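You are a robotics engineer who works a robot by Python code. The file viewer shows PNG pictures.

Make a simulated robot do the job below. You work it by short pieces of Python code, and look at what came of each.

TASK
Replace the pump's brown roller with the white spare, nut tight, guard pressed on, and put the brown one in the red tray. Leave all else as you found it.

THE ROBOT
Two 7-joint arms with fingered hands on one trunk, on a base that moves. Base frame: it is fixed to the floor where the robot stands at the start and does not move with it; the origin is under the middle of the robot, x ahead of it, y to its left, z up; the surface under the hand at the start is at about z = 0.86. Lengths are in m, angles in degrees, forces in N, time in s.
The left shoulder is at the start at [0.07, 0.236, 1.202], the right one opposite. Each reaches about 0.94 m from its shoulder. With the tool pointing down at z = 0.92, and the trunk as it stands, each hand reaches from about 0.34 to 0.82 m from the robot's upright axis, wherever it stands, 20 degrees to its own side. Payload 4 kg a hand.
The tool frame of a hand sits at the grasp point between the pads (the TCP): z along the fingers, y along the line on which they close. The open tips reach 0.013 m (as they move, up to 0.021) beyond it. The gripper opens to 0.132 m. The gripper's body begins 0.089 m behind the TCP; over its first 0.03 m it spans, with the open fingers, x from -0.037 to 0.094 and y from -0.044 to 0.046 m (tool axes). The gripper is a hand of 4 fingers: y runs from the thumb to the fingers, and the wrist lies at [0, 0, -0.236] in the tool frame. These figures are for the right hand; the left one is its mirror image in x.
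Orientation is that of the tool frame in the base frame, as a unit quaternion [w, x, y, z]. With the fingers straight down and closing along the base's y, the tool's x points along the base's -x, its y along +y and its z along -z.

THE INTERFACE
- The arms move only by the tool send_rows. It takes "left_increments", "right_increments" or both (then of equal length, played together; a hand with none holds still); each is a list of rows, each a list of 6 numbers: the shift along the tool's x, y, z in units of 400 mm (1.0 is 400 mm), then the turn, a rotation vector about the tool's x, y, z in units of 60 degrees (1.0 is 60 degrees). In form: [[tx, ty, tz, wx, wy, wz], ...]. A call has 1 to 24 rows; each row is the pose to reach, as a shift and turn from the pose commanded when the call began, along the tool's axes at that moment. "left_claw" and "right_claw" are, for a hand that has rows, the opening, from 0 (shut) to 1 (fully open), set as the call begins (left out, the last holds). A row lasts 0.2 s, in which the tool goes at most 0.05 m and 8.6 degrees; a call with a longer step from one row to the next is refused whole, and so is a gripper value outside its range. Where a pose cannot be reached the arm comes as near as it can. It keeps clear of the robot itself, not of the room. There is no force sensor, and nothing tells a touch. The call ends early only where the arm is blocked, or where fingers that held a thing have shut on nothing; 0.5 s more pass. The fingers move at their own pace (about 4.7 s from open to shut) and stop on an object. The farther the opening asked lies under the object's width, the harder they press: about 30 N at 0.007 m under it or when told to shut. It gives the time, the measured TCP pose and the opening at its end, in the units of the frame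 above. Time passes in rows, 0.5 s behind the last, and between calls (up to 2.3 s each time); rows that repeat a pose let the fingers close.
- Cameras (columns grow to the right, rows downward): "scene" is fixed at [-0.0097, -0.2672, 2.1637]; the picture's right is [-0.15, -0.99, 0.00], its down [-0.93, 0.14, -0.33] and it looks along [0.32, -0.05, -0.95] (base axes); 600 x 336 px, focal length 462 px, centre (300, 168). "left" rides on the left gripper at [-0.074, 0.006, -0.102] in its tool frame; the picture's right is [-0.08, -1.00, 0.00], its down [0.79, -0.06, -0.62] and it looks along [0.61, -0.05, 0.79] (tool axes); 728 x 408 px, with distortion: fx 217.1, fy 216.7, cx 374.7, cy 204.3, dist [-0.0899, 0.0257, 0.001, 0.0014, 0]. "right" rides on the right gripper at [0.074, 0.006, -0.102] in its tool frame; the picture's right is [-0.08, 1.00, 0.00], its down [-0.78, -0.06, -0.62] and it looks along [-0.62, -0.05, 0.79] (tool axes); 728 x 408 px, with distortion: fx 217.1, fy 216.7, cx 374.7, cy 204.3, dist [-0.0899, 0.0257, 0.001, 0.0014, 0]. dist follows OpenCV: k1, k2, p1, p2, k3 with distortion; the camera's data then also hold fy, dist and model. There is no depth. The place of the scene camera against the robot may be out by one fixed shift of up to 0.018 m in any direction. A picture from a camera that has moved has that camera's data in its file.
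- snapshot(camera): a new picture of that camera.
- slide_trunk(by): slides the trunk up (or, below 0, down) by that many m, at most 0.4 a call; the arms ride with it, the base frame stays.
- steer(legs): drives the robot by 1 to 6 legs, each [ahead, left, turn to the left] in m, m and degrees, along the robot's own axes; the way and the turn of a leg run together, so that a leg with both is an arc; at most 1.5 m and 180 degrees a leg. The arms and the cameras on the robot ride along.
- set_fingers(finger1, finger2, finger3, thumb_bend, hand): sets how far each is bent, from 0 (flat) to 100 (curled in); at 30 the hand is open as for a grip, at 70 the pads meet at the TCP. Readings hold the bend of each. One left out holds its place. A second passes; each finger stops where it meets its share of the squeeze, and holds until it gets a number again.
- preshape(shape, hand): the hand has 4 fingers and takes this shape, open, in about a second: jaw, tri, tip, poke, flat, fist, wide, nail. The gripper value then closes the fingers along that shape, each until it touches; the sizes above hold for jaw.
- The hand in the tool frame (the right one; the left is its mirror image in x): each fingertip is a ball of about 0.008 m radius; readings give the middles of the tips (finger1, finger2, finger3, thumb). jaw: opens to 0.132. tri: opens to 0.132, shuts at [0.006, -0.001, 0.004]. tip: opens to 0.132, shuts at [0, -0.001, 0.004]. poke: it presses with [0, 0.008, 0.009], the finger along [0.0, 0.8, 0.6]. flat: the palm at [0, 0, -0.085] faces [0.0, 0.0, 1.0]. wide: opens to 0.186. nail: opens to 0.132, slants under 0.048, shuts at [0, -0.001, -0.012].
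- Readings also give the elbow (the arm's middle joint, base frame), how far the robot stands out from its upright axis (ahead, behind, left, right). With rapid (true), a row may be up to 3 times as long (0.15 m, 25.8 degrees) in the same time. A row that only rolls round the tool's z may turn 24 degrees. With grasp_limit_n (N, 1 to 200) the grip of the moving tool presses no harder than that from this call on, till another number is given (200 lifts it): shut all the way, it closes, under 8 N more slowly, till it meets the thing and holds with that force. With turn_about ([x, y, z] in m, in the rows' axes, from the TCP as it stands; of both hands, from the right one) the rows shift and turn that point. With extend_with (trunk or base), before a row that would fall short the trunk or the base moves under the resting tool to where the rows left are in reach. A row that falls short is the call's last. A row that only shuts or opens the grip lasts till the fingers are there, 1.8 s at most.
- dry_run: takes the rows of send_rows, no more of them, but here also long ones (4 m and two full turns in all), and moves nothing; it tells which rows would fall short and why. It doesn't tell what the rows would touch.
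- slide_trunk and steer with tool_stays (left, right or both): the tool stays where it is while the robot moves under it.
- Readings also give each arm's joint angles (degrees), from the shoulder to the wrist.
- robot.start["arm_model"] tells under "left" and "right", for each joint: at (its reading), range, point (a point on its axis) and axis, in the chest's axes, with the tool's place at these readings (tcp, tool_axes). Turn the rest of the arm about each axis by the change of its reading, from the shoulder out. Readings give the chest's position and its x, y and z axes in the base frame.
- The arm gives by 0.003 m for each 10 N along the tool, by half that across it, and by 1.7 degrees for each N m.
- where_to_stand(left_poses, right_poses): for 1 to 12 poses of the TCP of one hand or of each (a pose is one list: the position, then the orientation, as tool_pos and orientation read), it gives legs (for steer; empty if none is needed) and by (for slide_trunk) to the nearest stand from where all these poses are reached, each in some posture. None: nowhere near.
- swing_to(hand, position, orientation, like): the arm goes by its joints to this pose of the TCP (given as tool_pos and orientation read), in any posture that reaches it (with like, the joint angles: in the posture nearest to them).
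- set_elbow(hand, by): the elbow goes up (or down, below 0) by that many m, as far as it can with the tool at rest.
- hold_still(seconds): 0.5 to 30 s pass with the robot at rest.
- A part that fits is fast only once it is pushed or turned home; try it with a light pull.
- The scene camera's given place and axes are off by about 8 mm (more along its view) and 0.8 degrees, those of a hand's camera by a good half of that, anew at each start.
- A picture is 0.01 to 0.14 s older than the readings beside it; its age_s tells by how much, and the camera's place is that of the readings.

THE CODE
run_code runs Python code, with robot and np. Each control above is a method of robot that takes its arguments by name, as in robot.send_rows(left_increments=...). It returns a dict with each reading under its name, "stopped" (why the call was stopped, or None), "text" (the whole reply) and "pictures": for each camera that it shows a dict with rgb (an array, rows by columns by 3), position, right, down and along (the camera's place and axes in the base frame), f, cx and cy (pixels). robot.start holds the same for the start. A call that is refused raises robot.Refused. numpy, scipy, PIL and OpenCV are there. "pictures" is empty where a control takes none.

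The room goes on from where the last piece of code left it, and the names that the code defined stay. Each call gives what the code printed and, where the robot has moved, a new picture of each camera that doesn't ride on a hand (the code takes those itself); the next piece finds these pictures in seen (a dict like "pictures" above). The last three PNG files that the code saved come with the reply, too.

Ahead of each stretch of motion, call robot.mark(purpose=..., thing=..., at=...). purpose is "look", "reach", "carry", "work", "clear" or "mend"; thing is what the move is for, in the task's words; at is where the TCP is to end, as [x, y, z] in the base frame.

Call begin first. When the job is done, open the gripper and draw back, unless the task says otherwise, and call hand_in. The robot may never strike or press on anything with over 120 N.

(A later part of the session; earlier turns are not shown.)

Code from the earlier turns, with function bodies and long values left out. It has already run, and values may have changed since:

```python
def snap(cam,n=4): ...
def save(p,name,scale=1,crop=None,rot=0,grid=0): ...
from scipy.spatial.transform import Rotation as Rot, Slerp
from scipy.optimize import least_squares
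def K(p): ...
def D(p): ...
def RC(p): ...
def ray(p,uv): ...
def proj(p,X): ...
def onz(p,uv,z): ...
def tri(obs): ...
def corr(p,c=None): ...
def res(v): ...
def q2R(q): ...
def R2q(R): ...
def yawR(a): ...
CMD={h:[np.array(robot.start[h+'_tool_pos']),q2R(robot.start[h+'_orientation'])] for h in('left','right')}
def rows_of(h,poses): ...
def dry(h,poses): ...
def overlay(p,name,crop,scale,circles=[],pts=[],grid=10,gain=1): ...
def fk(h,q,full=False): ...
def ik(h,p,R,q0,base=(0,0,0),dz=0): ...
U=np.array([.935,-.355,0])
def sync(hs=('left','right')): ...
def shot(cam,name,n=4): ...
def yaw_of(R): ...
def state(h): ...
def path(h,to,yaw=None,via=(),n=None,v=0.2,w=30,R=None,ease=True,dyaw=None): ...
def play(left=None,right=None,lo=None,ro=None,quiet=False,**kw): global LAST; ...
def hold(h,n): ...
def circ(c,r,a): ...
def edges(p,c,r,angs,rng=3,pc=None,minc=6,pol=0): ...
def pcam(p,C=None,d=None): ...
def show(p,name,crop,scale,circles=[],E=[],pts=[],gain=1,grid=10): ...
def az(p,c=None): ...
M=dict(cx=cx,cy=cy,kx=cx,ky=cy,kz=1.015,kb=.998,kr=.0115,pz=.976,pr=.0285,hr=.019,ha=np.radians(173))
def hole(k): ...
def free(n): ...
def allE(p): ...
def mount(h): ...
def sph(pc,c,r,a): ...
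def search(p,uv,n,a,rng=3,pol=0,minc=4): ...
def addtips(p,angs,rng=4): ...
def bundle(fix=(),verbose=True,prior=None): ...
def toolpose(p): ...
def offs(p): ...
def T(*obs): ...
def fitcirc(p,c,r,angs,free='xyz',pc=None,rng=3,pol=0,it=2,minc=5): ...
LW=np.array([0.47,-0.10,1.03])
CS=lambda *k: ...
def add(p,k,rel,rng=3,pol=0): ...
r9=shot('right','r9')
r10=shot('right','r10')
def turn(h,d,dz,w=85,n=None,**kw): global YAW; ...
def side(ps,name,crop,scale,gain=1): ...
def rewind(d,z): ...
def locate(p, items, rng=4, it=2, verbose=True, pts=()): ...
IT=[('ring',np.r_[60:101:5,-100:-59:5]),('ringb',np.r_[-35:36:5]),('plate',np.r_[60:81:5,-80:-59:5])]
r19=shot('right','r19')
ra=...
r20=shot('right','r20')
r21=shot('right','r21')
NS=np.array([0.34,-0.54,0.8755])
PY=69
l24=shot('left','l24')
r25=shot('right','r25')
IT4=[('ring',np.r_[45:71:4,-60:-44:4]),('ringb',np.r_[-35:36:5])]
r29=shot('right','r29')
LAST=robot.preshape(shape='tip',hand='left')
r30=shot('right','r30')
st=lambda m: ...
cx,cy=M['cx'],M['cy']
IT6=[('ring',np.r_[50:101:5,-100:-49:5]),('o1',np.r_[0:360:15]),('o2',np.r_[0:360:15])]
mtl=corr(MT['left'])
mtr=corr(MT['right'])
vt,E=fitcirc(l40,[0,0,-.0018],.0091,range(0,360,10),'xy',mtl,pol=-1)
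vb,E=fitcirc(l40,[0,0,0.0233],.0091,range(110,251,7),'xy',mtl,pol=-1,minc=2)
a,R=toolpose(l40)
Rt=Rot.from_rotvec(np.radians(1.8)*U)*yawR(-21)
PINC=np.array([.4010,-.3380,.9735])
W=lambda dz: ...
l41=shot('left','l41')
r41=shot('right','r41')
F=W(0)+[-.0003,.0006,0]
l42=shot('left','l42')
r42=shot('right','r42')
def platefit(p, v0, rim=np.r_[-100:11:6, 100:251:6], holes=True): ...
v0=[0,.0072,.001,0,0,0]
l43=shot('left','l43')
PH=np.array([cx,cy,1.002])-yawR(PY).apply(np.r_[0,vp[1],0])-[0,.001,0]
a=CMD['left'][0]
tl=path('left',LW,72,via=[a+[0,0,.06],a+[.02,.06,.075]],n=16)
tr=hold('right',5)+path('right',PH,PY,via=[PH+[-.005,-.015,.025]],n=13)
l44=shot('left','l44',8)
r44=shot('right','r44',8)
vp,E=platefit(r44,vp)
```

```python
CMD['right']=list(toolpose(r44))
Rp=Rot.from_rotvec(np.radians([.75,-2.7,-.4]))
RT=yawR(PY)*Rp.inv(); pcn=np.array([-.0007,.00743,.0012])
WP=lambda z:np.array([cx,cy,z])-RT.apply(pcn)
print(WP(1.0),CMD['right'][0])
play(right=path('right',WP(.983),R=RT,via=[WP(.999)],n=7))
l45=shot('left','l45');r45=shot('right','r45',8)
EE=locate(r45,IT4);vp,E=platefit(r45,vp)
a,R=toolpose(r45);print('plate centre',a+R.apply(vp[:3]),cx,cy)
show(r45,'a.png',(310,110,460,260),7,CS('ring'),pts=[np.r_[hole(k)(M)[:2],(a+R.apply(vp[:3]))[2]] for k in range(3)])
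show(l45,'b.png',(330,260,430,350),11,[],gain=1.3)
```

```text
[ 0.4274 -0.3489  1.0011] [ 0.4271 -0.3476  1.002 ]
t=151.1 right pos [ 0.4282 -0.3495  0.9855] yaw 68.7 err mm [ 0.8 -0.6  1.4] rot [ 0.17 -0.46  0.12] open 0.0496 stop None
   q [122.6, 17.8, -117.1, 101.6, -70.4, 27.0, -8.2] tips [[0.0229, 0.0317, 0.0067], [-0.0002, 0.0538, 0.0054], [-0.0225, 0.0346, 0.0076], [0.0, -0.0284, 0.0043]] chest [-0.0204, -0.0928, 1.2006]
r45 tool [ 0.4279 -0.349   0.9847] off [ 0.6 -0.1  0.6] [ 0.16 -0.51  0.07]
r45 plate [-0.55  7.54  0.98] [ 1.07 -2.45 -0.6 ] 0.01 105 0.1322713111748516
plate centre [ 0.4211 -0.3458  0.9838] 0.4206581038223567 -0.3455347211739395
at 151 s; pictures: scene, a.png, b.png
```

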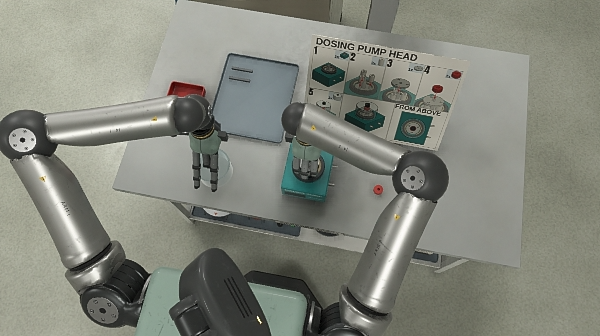

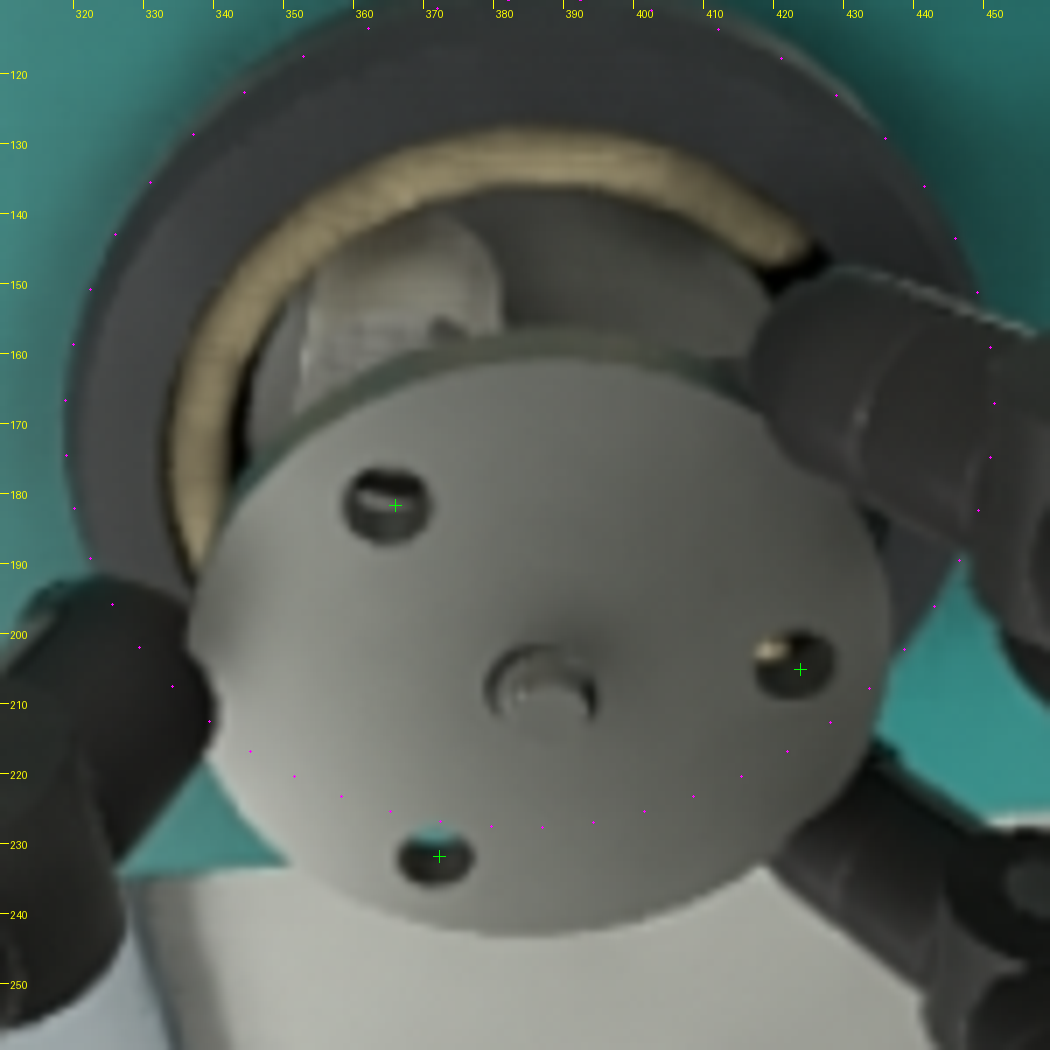

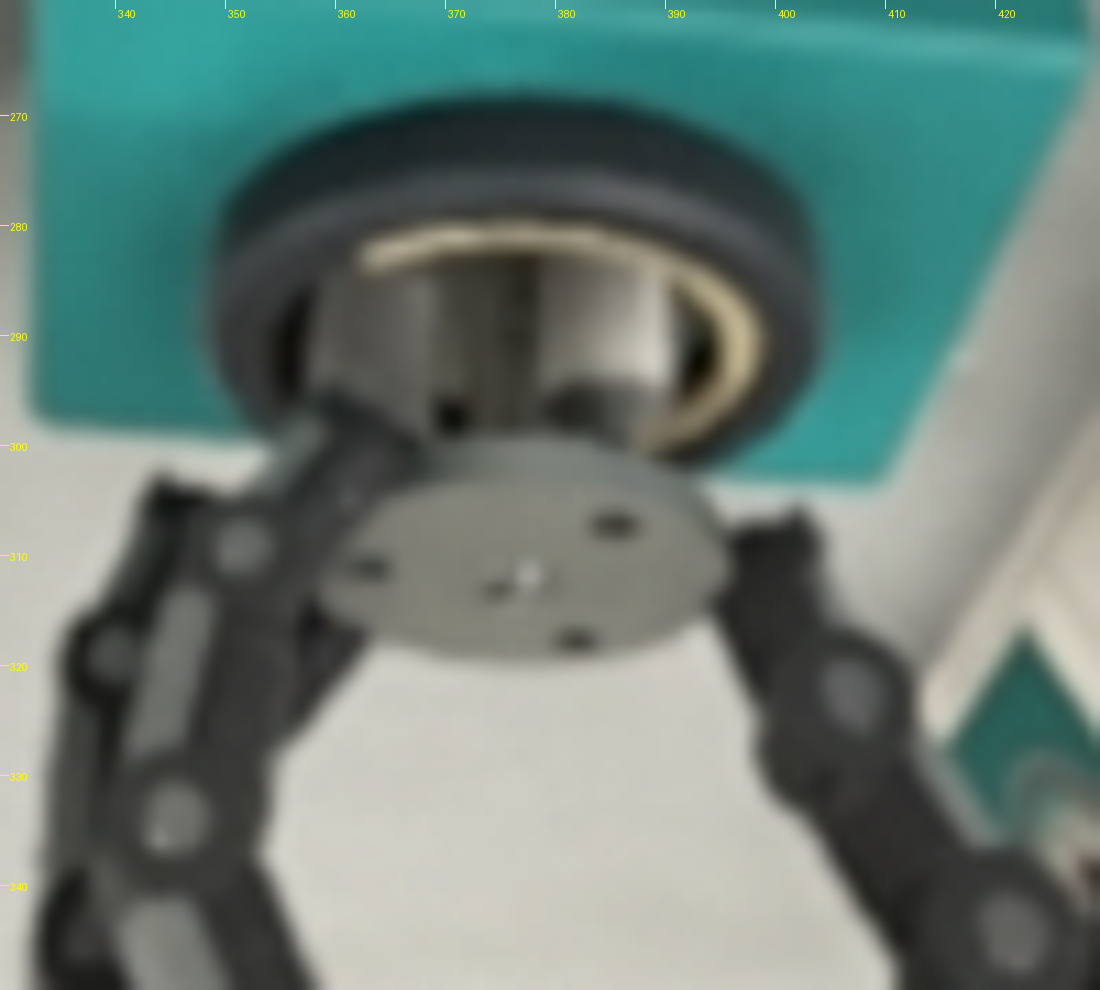

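```python
dd=np.array([-.0004,.0002,-.0008])
play(right=path('right',WP(.9727)+dd,via=[WP(.982)+dd],n=5))
l46=shot('left','l46');r46=shot('right','r46',8)
EE=locate(r46,IT4);vp,E=platefit(r46,vp,holes=False)
a,R=toolpose(r46);print('plate centre',a+R.apply(vp[:3]),cx,cy,M['pz'])
show(r46,'a.png',(310,110,460,260),7,CS('ring','plate'),pts=[hole(k)(M) for k in range(3)])
l46['d']=l44['d']
show(l46,'b.png',(330,260,430,350),11,CS('plate'),gain=1.3)
```

```text
t=152.4 right pos [ 0.4279 -0.3473  0.9732] yaw 68.7 err mm [0.9 1.4 0.2] rot [ 0.2  -0.3   0.12] open 0.0496 stop None
   q [121.5, 17.8, -117.4, 102.0, -69.8, 25.7, -7.7] tips [[0.0227, 0.0331, 0.0073], [-0.0002, 0.0538, 0.0054], [-0.0225, 0.0346, 0.0076], [0.0, -0.0284, 0.0043]] chest [-0.0205, -0.0928, 1.2007]
r46 tool [ 0.4271 -0.3487  0.9738] off [ 0.1 -0.1  0.8] [ 0.15 -0.45  0.15]
r46 plate [-0.8   7.34  1.01] [ 0.8  -2.44 -0.23] -0.74 88 0.18195988395865315
plate centre [ 0.4205 -0.3454  0.9728] 0.4206581038223567 -0.3455347211739395 0.9731593274250191
at 152 s; pictures: scene, a.png, b.png
```

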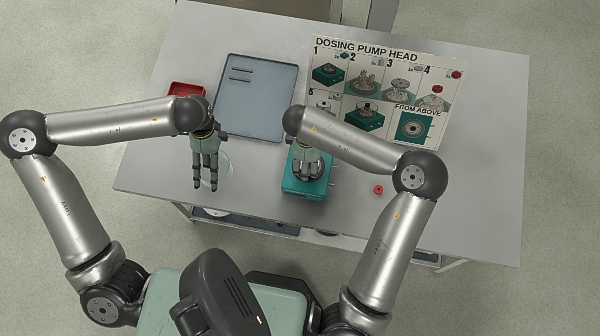

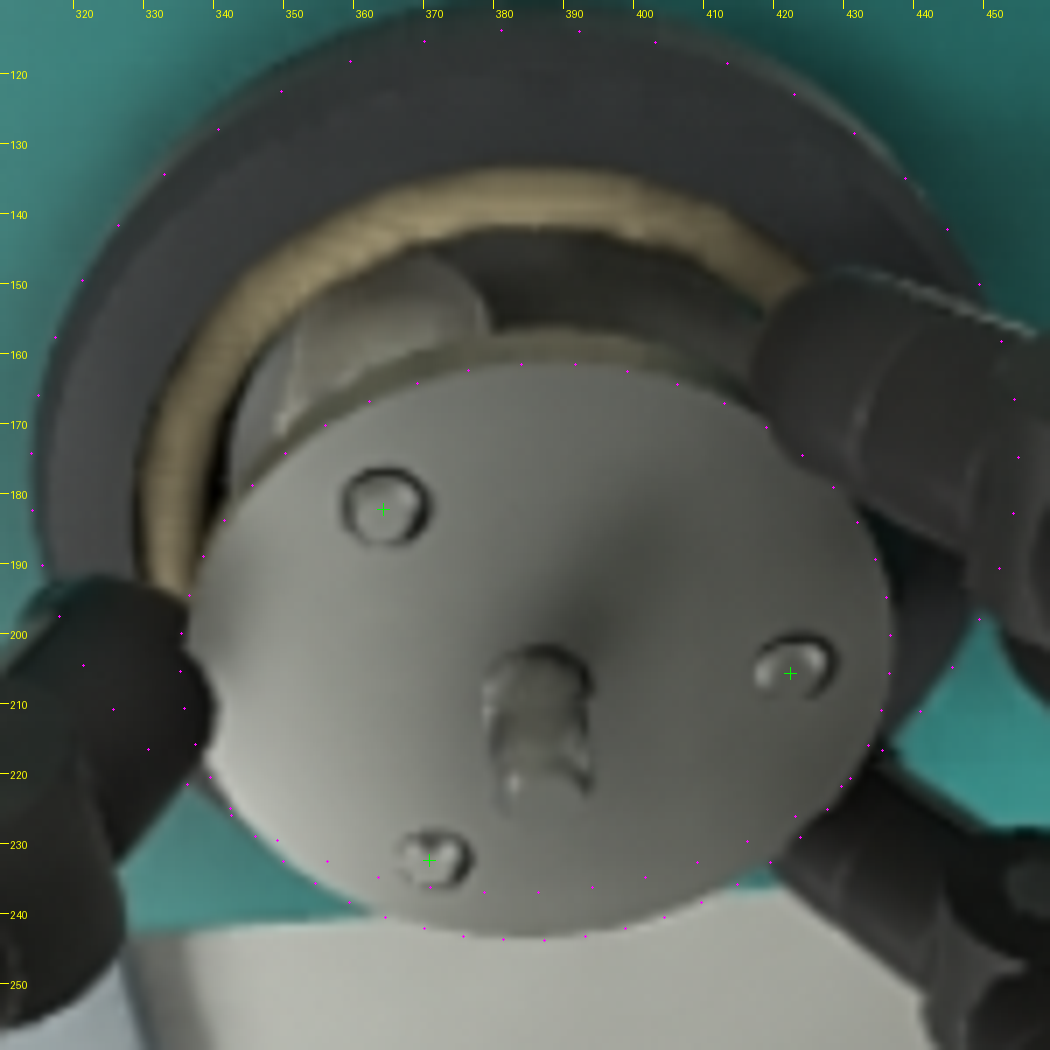

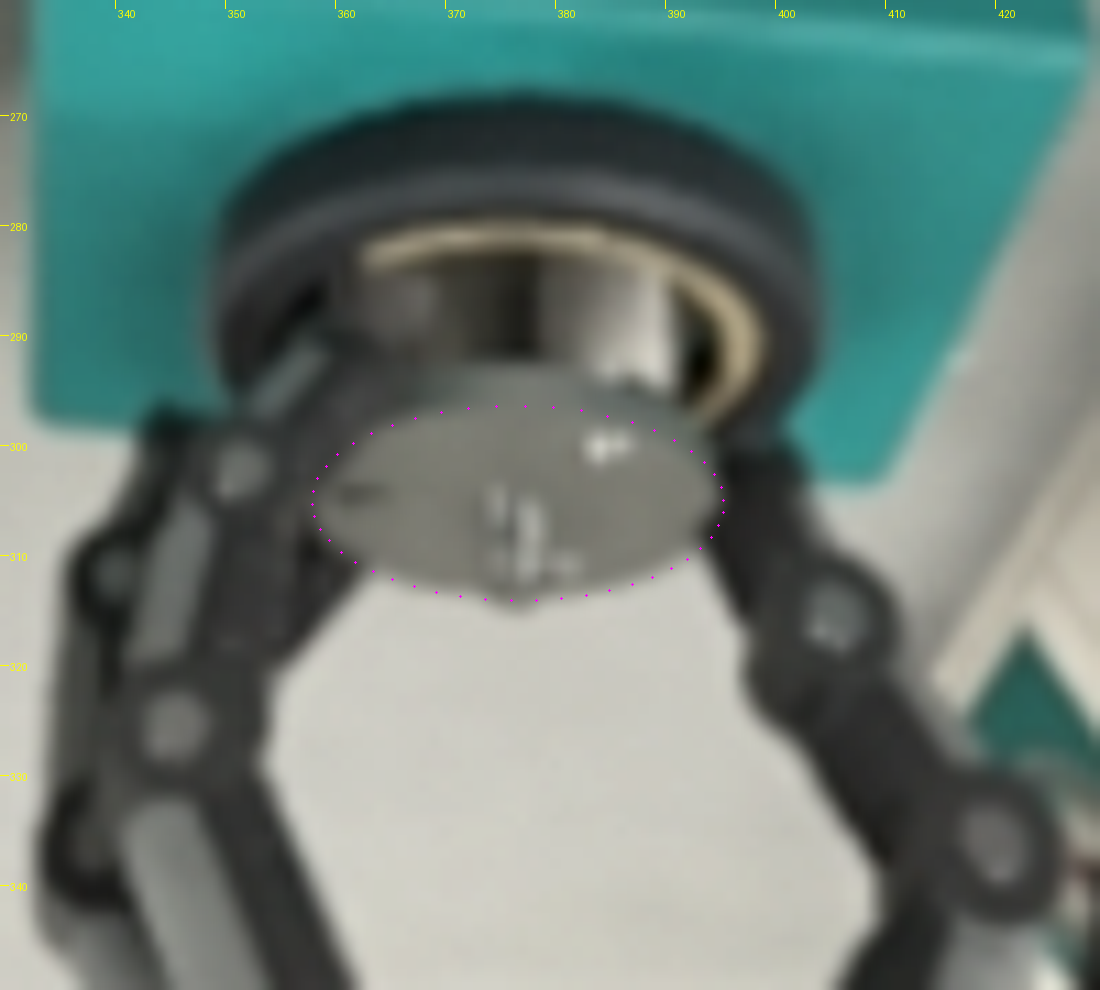

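```python
robot.mark(purpose='clear',thing="the plate over the rollers",at=list(CMD['right'][0]))
play(right=hold('right',1),ro=0.086); print(LAST['right_shape'])
tp=np.array(LAST['right_fingertips']); assert tp[:3,1].min()>.044 and tp[3,1]<-.04
NS2=NS+[-.0005,.0016,0]
robot.mark(purpose='reach',thing="the nut",at=list(NS2))
a=CMD['right'][0]
t=path('right',NS2+[0,0,.035],200,via=[a+[0,0,.06],[.37,-.48,1.03],NS2+[0,0,.10]],n=22)
print(dry('right',t))
play(right=t[:5],quiet=True) if False else None
k=next(i for i,(p,R) in enumerate(t) if p[2]>1.003); print(k,t[k][0])
play(right=t[:k+1],quiet=True)
r47=shot('right','r47')
play(right=t[k+1:],ro=0.044)
r48=shot('right','r48');l48=shot('left','l48')
v,E=fitcirc(r48,[0,0,0.034],.0041,range(0,360,15),'xy',mtr,rng=4,pol=1)
show(r47,'a.png',(280,60,480,260),5,CS('plate'));show(r48,'b.png',(300,130,450,240),6,[],E)
side([l24,l48],'c.png',(340,260,415,330),11,1.3)
```

```text
t=155.4 right pos [ 0.4279 -0.3472  0.9727] yaw 68.7 err mm [ 0.9  1.5 -0.3] rot [ 0.2  -0.3   0.12] open 0.0876 stop None
   q [121.5, 17.8, -117.4, 102.0, -69.8, 25.7, -7.7] tips [[0.0232, 0.1005, -0.0091], [0.0007, 0.051, 0.0049], [-0.0239, 0.1018, -0.0117], [0.0005, -0.053, 0.0038]] chest [-0.0205, -0.0928, 1.2006]
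tip
every row is in reach
right fingertips at the last pose, as now bent (base frame): [[0.395, -0.624, 0.92], [0.357, -0.586, 0.905], [0.353, -0.642, 0.922], [0.322, -0.488, 0.906]]
4 [ 0.4245 -0.3543  1.0167]
t=161.3 right pos [ 0.3385 -0.5383  0.9095] yaw -160.4 err mm [-1.   0.1 -1. ] rot [ 0.02 -0.11 -0.42] open 0.0437 stop None
   q [123.8, 47.4, -132.7, 111.9, -66.5, 14.5, -160.5] tips [[0.0234, 0.1024, -0.0115], [0.0004, 0.0287, 0.0053], [-0.0222, 0.1015, -0.0104], [-0.0002, -0.0311, 0.0026]] chest [-0.0208, -0.0934, 1.2013]
r48 circle [-0.0002 -0.      0.034   0.0041] n 24 mad 0.1
at 161 s; pictures: scene, a.png, b.png, c.png
```

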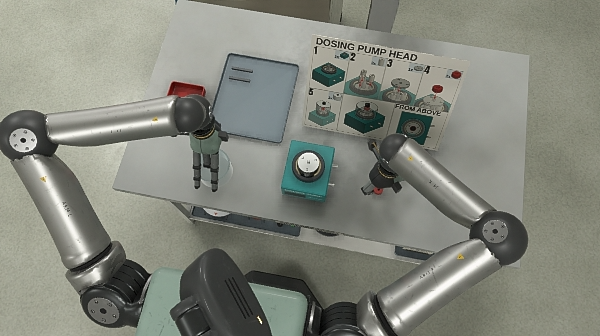

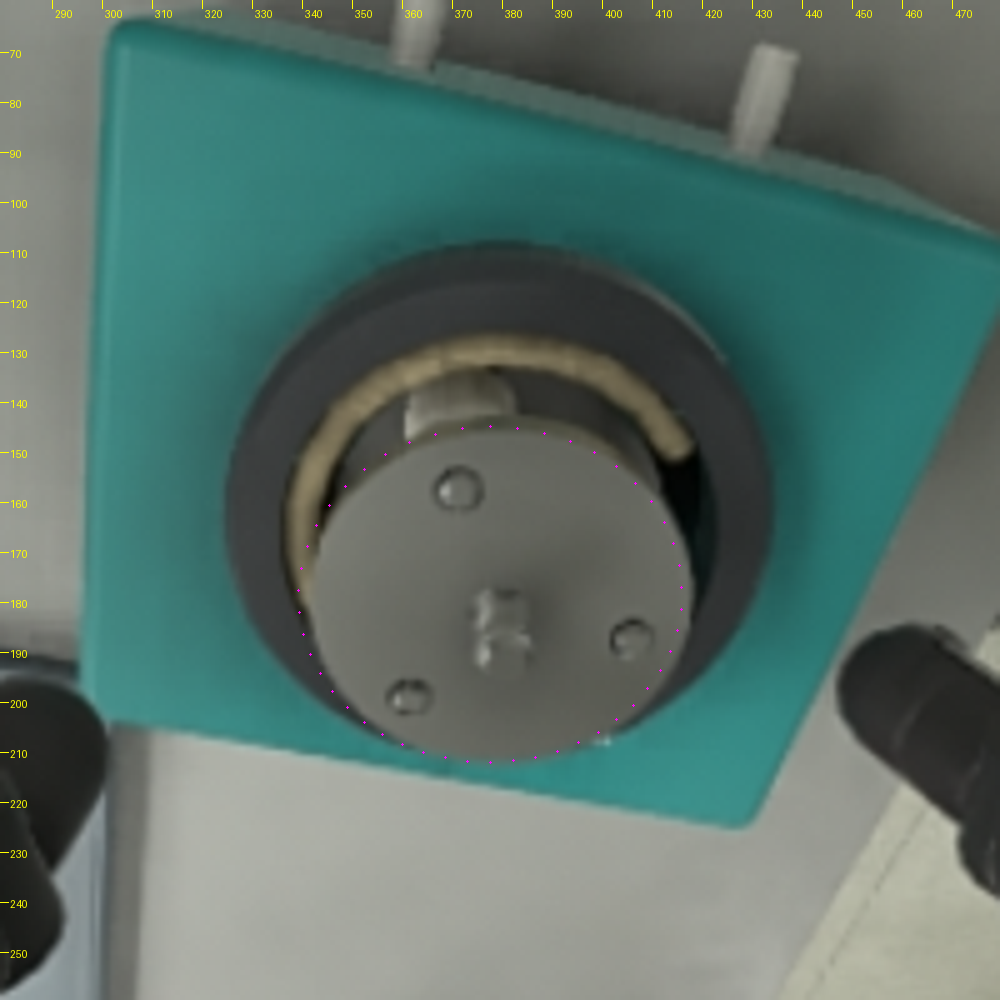

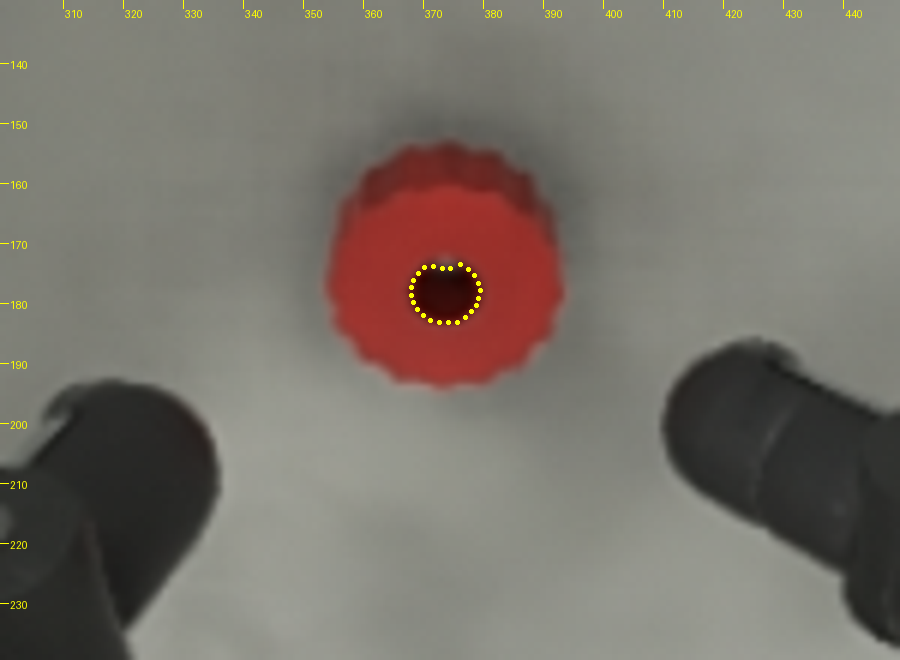

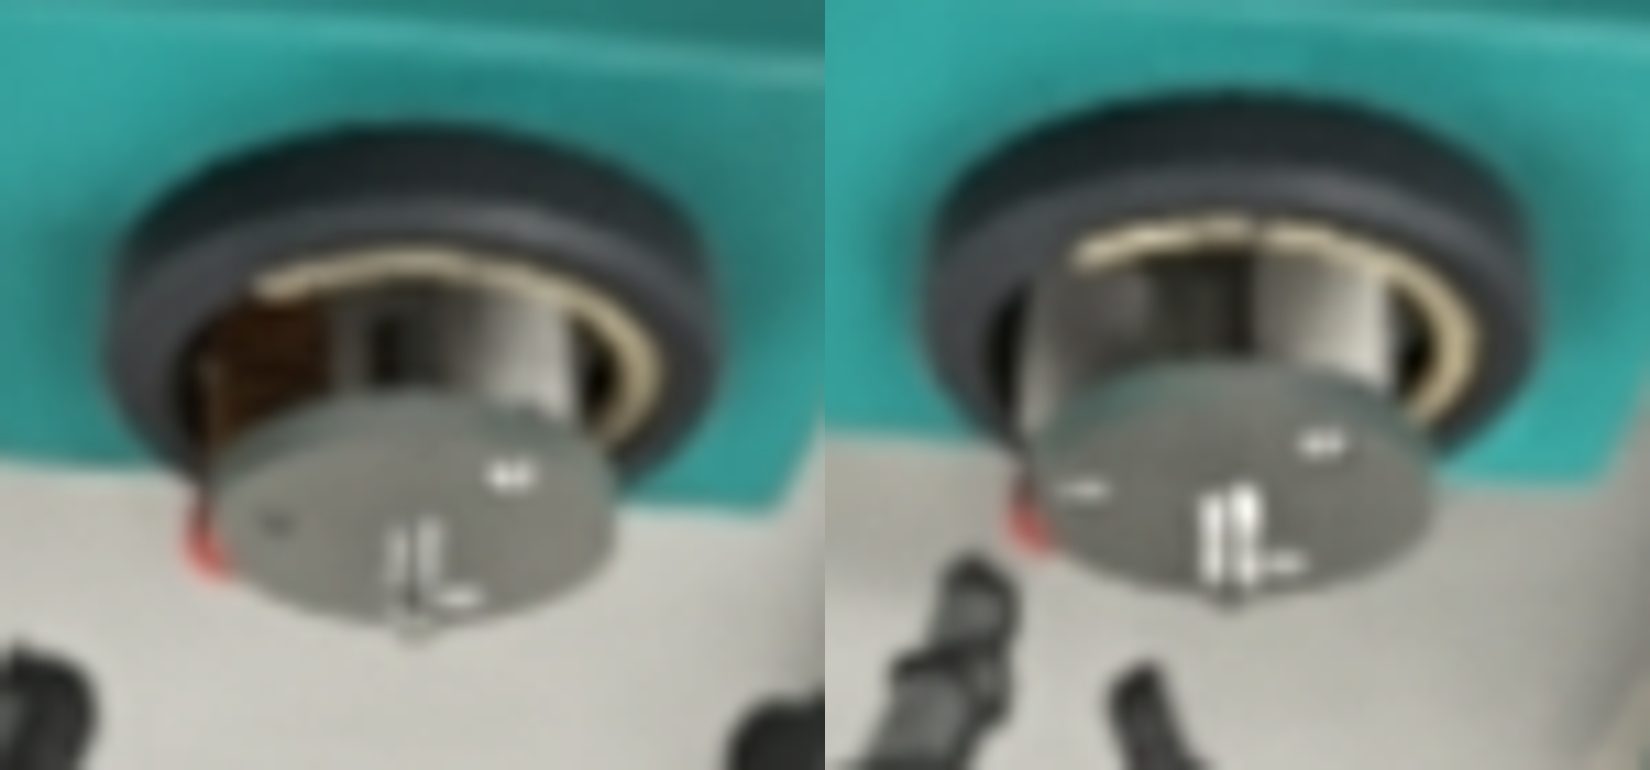

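```python
play(right=path('right',NS2+[0,0,.0005],200,n=4))
r49=shot('right','r49')
v,E=fitcirc(r49,[0,0,0],.0041,range(0,360,15),'yz',mtr,rng=4,pol=1)
assert np.abs(v[:3]).max()<.002
play(right=hold('right',1),ro=0.0,grasp_limit_n=16)
assert .018<LAST['right_opening']<.027
robot.mark(purpose='carry',thing="the nut",at=[cx,cy,.992])
NH=np.array([cx,cy,1.008])
t=path('right',NH,228,via=[NS2+[0,0,.10],[.365,-.48,1.025],NH+[-.005,-.015,.018]],n=14)
print(dry('right',t))
play(right=t); YAW=228
r50=shot('right','r50',8);l50=shot('left','l50',8)
EE=locate(r50,IT+[('plate',np.r_[85:111:5,-110:-84:5])]); locate(r21,IT+[('plate',np.r_[85:111:5,-110:-84:5])]);locate(r20,IT)
for p in(r20,r21,r50):
    vn,E=fitcirc(p,[0,0,0],.0041,range(0,360,15),'yz',mtr,rng=4,pol=1)
    vb_,E=fitcirc(p,[0,0,vn[2]+.0135],.0135,range(-70,71,4),'xy',mtr,rng=3)
    a,R=toolpose(p);print('nut',a+R.apply(vn[:3]),a+R.apply(vb_[:3]),cx,cy)
side([r21,r49,r50],'a.png',(340,145,410,235),8,1.5)
show(l50,'b.png',(340,270,420,350),12,[],gain=1.3)
```

```text
t=162.7 right pos [ 0.3403 -0.5377  0.8755] yaw -160.4 err mm [ 0.8  0.7 -0.5] rot [ 0.02 -0.11 -0.42] open 0.0437 stop None
   q [117.3, 48.1, -130.2, 110.6, -65.9, 10.1, -161.3] tips [[0.0234, 0.1024, -0.0115], [0.0004, 0.0287, 0.0053], [-0.0222, 0.1015, -0.0104], [-0.0002, -0.0311, 0.0026]] chest [-0.0207, -0.0935, 1.2013]
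r49 circle [ 0.      0.0008 -0.0014  0.0041] n 24 mad 0.07
t=164.4 right pos [ 0.3403 -0.5378  0.8755] yaw -160.4 err mm [ 0.8  0.6 -0.5] rot [ 0.02 -0.11 -0.42] open 0.0218 stop None
   q [117.3, 48.1, -130.2, 110.7, -65.9, 10.1, -161.3] tips [[0.023, 0.0954, -0.0064], [-0.0002, 0.0179, 0.0052], [-0.0227, 0.0911, -0.0022], [-0.0009, -0.0208, 0.0025]] chest [-0.0207, -0.0935, 1.2013]
every row is in reach
right fingertips at the last pose, as now bent (base frame): [[0.507, -0.392, 1.014], [0.434, -0.357, 1.003], [0.473, -0.424, 1.011], [0.406, -0.332, 1.005]]
t=168.3 right pos [ 0.4203 -0.346   1.0079] yaw -131.9 err mm [-0.4 -0.5 -0.1] rot [0.47 0.08 0.05] open 0.0214 stop None
   q [126.3, 20.4, -117.0, 104.8, -68.2, 29.3, -166.0] tips [[0.023, 0.0889, -0.0017], [-0.0002, 0.0179, 0.0052], [-0.0231, 0.0878, 0.0001], [0.0007, -0.0192, 0.003]] chest [-0.0212, -0.0924, 1.2009]
r50 tool [ 0.4193 -0.3466  1.0081] off [-1.3 -1.1  0.1] [ 0.18 -0.35 -0.04]
r21 tool [ 0.4207 -0.3463  1.0148] off [-0.3 -0.4 -0.5] [-0.17  0.08 -0.27]
r20 tool [ 0.4203 -0.3463  0.9996] off [-0.8 -0.4 -0.7] [-0.14  0.17 -0.27]
r20 circle [ 0.     -0.0009 -0.0005  0.0041] n 24 mad 0.14
r20 circle [-0.0011 -0.001   0.013   0.0135] n 35 mad 0.37
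nut [ 0.4196 -0.3457  1.0001] [ 0.4187 -0.3465  0.9866] 0.4206581038223567 -0.3455347211739395
r21 circle [ 0.     -0.0009 -0.0006  0.0041] n 24 mad 0.13
r21 circle [-0.0011 -0.001   0.0129  0.0135] n 36 mad 0.45
nut [ 0.42   -0.3457  1.0154] [ 0.4191 -0.3465  1.0019] 0.4206581038223567 -0.3455347211739395
r50 circle [ 0.     -0.001  -0.0019  0.0041] n 24 mad 0.08
r50 circle [-0.0016 -0.0013  0.0115  0.0135] n 35 mad 0.3
nut [ 0.4186 -0.346   1.01  ] [ 0.4174 -0.3469  0.9965] 0.4206581038223567 -0.3455347211739395
at 168 s; pictures: scene, a.png, b.png
```

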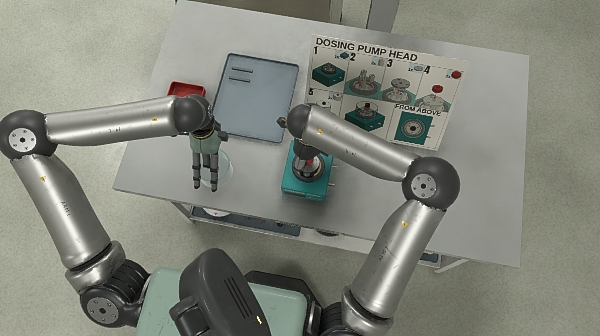

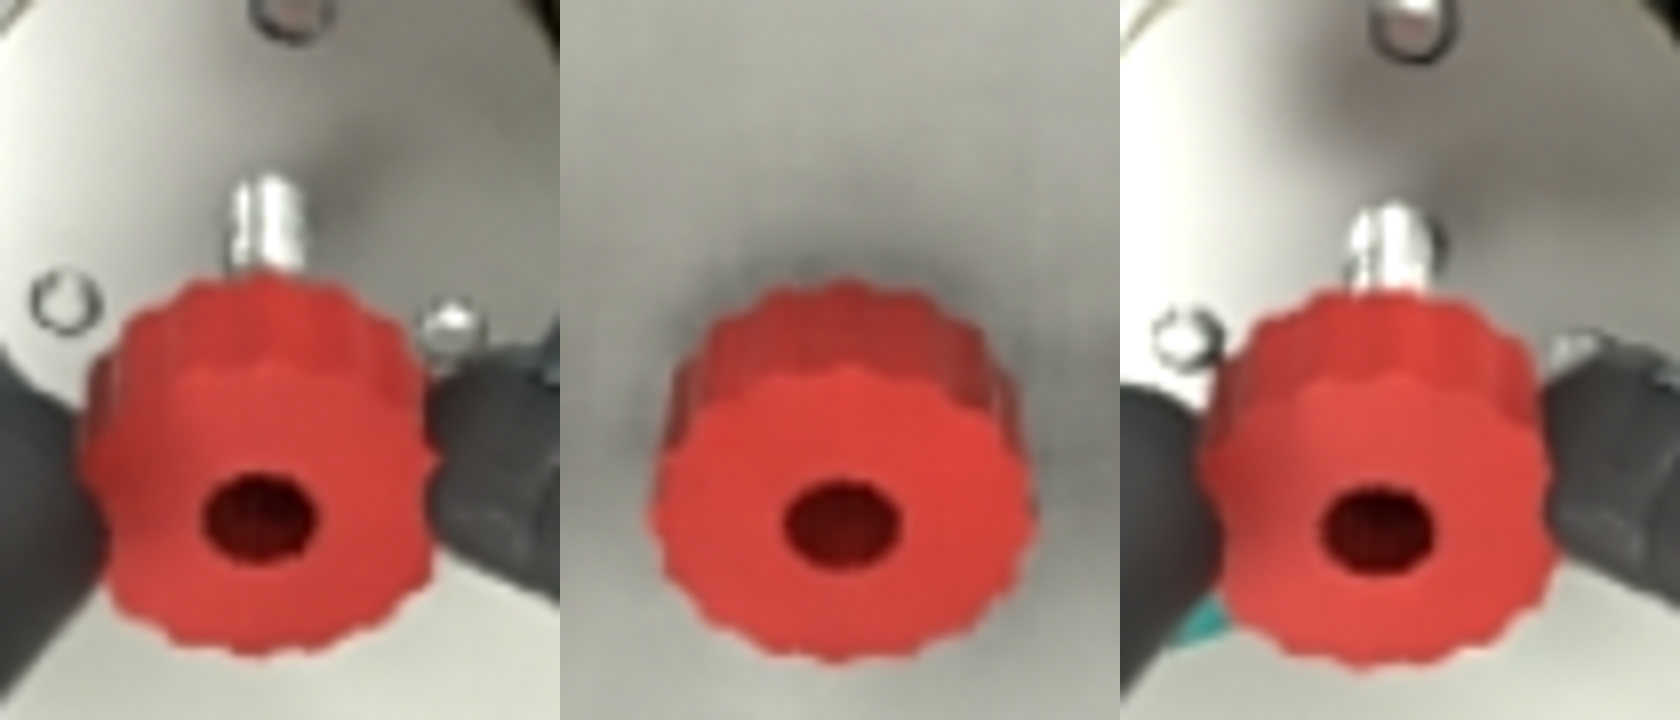

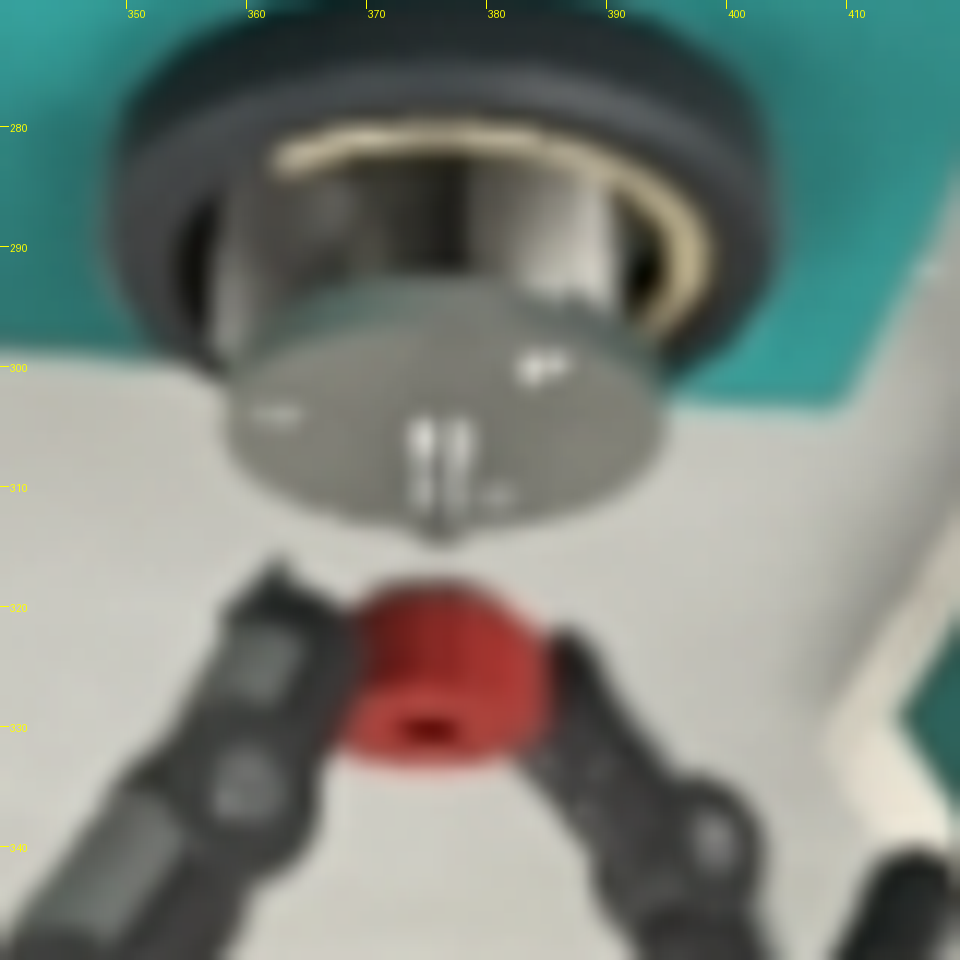

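```python
CMD['right'][0]=toolpose(r50)[0]
q=CMD['right'][0]+[.0019,.0006,0]
play(right=path('right',[q[0],q[1],.9955],228,via=[[q[0],q[1],1.003]],n=5))
r51=shot('right','r51');l51=shot('left','l51')
def nutz(p):
    locate(p,IT); vn,E=fitcirc(p,[0,0,-.001],.0041,range(0,360,15),'yz',mtr,rng=3,pol=1)
    a,R=toolpose(p);X=a+R.apply(vn[:3]);print('nut top',X);return X
X=nutz(r51)
if X[2]<.999:
    play(right=path('right',[q[0]-.0003,q[1]+.0003,.9898],228,n=3))
r52=shot('right','r52');l52=shot('left','l52');nutz(r52)
nutz(r19);nutz(ra)
side([r19,r51,r52],'a.png',(340,145,410,235),8,1.5)
side([l50,l51,l52],'c.png',(355,287,400,335),12,1.5)
```

```text
t=169.6 right pos [ 0.4222 -0.3462  0.9951] yaw -132.1 err mm [ 1.  -0.2 -0.4] rot [ 0.47  0.08 -0.1 ] open 0.0214 stop None
   q [124.9, 20.1, -117.5, 104.5, -67.4, 27.9, -165.8] tips [[0.023, 0.0889, -0.0017], [-0.0002, 0.0179, 0.0052], [-0.0231, 0.0878, 0.0001], [0.0007, -0.0192, 0.003]] chest [-0.0212, -0.0923, 1.2009]
r51 tool [ 0.4218 -0.3468  0.9951] off [ 0.6 -0.7 -0.4] [ 0.38 -0.24 -0.06]
r51 circle [ 0.     -0.0011 -0.0019  0.0041] n 24 mad 0.11
nut top [ 0.421  -0.3461  0.997 ]
t=170.4 right pos [ 0.4221 -0.3444  0.9907] yaw -132.1 err mm [1.2 1.3 0.9] rot [ 0.41 -0.07 -0.1 ] open 0.0214 stop None
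   q [125.2, 19.7, -118.7, 104.8, -65.9, 27.9, -165.2] tips [[0.023, 0.0889, -0.0017], [-0.0002, 0.0179, 0.0052], [-0.0231, 0.0878, 0.0001], [0.0007, -0.0192, 0.003]] chest [-0.0217, -0.0922, 1.2004]
r52 tool [ 0.4214 -0.3463  0.9906] off [ 0.5 -0.6  0.8] [ 0.24 -0.23 -0.12]
r52 circle [ 0.     -0.0013 -0.0025  0.0041] n 24 mad 0.09
nut top [ 0.4204 -0.3454  0.9931]
r19 tool [ 0.4206 -0.3463  0.9918] off [-0.4 -0.4 -2.4] [-0.06  0.05 -0.09]
r19 circle [ 0.     -0.0005 -0.0001  0.0041] n 24 mad 0.1
nut top [ 0.4202 -0.346   0.9919]
ra1320 tool [ 0.421  -0.3466  0.9919] off [-0.1 -0.8 -0.2] [ 0.03 -0.02  0.  ]
ra1320 circle [ 0.     -0.0005  0.0004  0.0041] n 24 mad 0.08
nut top [ 0.4204 -0.3465  0.9916]
at 170 s; pictures: scene, a.png, c.png
```

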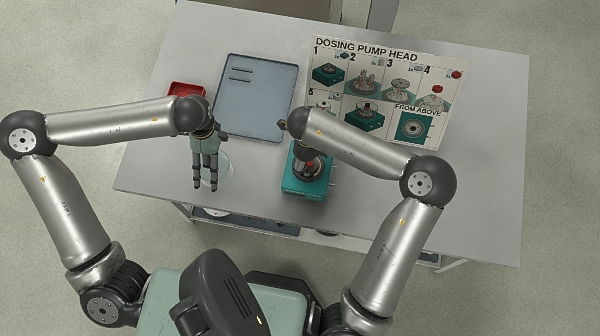

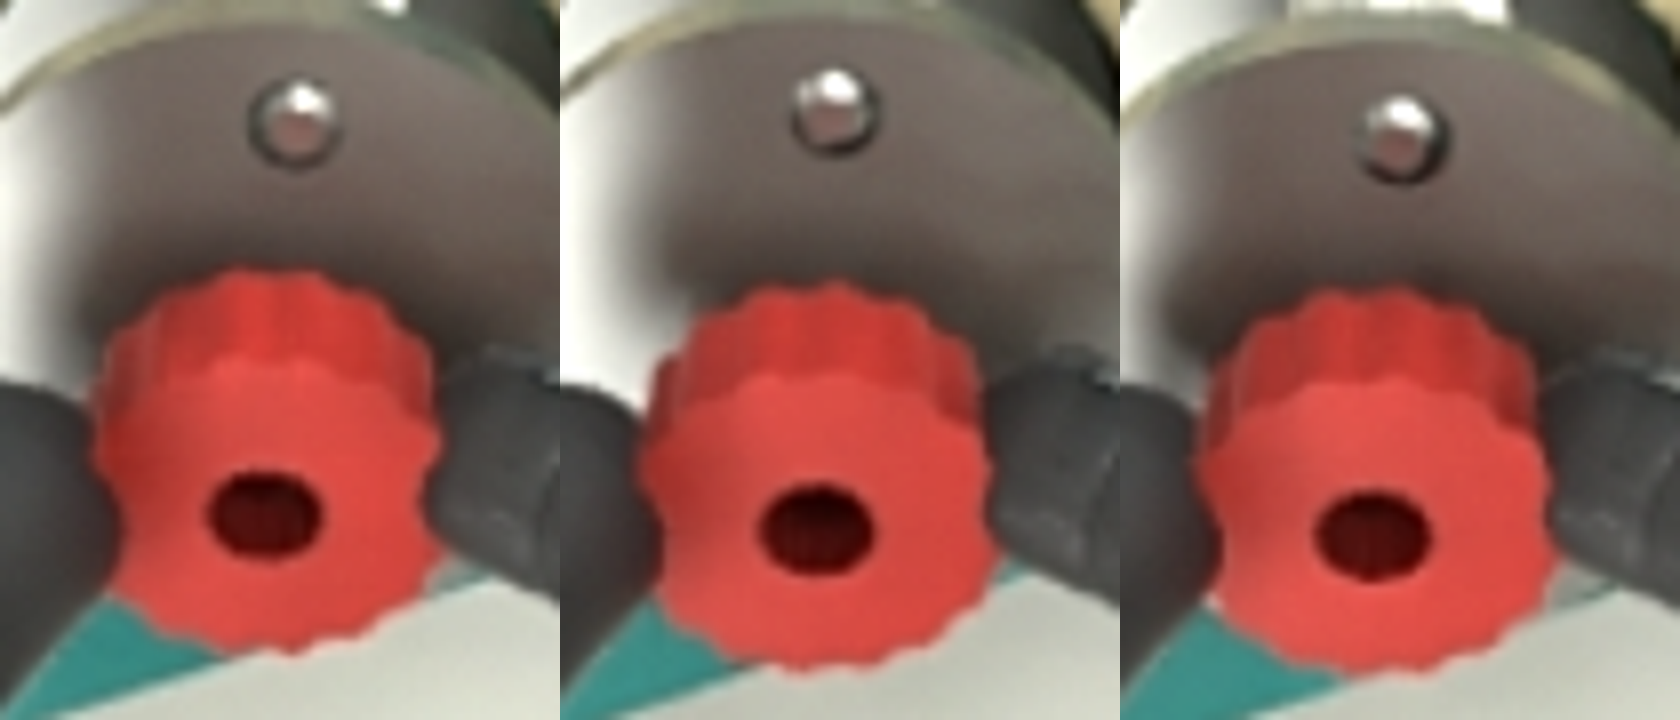

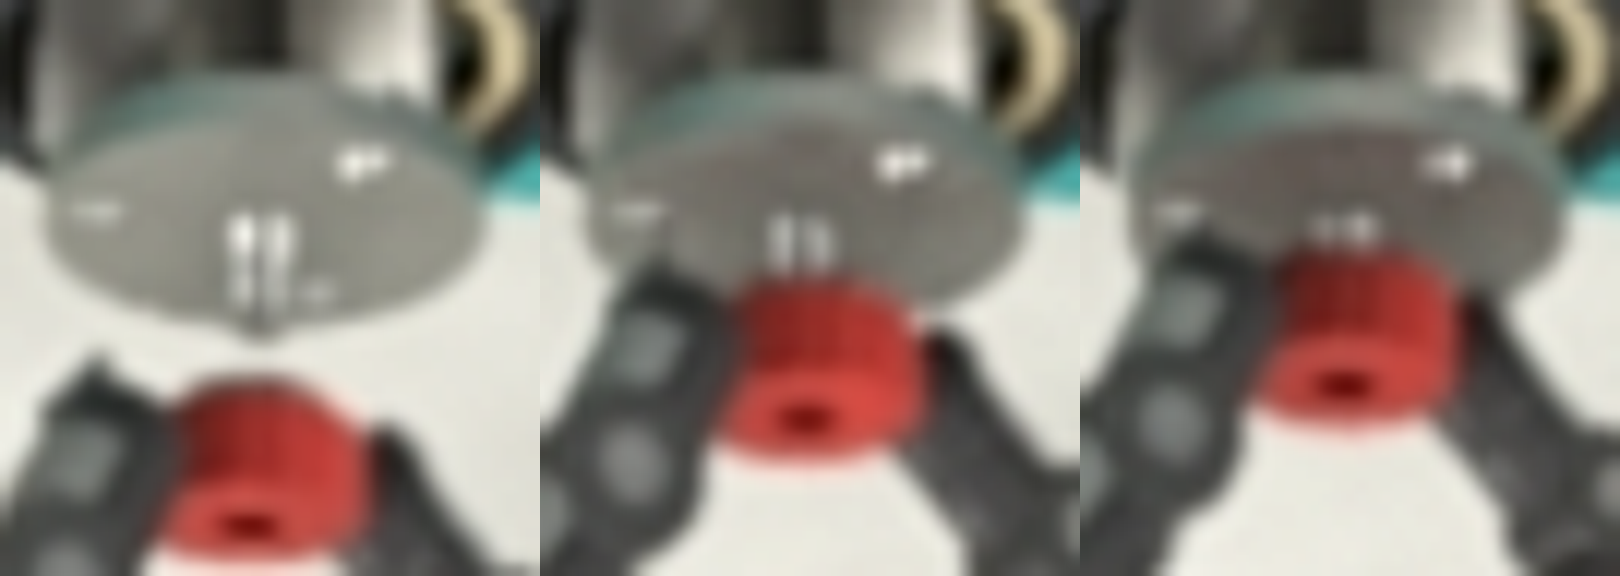

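```python
AX=np.array([.4204,-.3455])
robot.mark(purpose='work',thing="the nut",at=[cx,cy,.9885])
t=path('right',np.r_[AX,.9884],-100,dyaw=-328,w=85); YAW=-100
play(right=t)
r53=shot('right','r53');l53=shot('left','l53');nutz(r53)
nutz(r10);nutz(r9)
side([r52,r53,ra],'a.png',(340,145,410,235),8,1.5)
side([l52,l53],'c.png',(355,287,400,335),12,1.5)
```

```text
t=174.7 right pos [ 0.423  -0.3451  0.9892] yaw -100.0 err mm [2.6 0.4 0.8] rot [ 0.   -0.    0.02] open 0.0233 stop None
   q [120.1, 21.1, -112.2, 103.7, -73.0, 24.5, 160.8] tips [[0.023, 0.0889, -0.0017], [0.0006, 0.0165, 0.0035], [-0.0231, 0.0878, 0.0001], [-0.0004, -0.0203, 0.0014]] chest [-0.0204, -0.0932, 1.2021]
r53 tool [ 0.4218 -0.3461  0.9886] off [ 1.4 -0.6  0.2] [ 0.09 -0.04  0.02]
r53 circle [ 0.     -0.0013 -0.003   0.0041] n 24 mad 0.1
nut top [ 0.4205 -0.3458  0.9917]
r10 tool [ 0.4202 -0.346   0.9864] off [-0.8 -0.2 -1. ] [0.08 0.09 0.16]
r10 circle [ 0.      0.0004 -0.001   0.0041] n 24 mad 0.28
nut top [ 0.4207 -0.3461  0.9873]
r9 tool [ 0.4203 -0.3461  0.988 ] off [-0.7 -0.2  0.6] [0.02 0.02 0.17]
r9 circle [0.     0.0003 0.0006 0.0041] n 24 mad 0.34
nut top [ 0.4206 -0.3461  0.9874]
at 175 s; pictures: scene, a.png, c.png
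```

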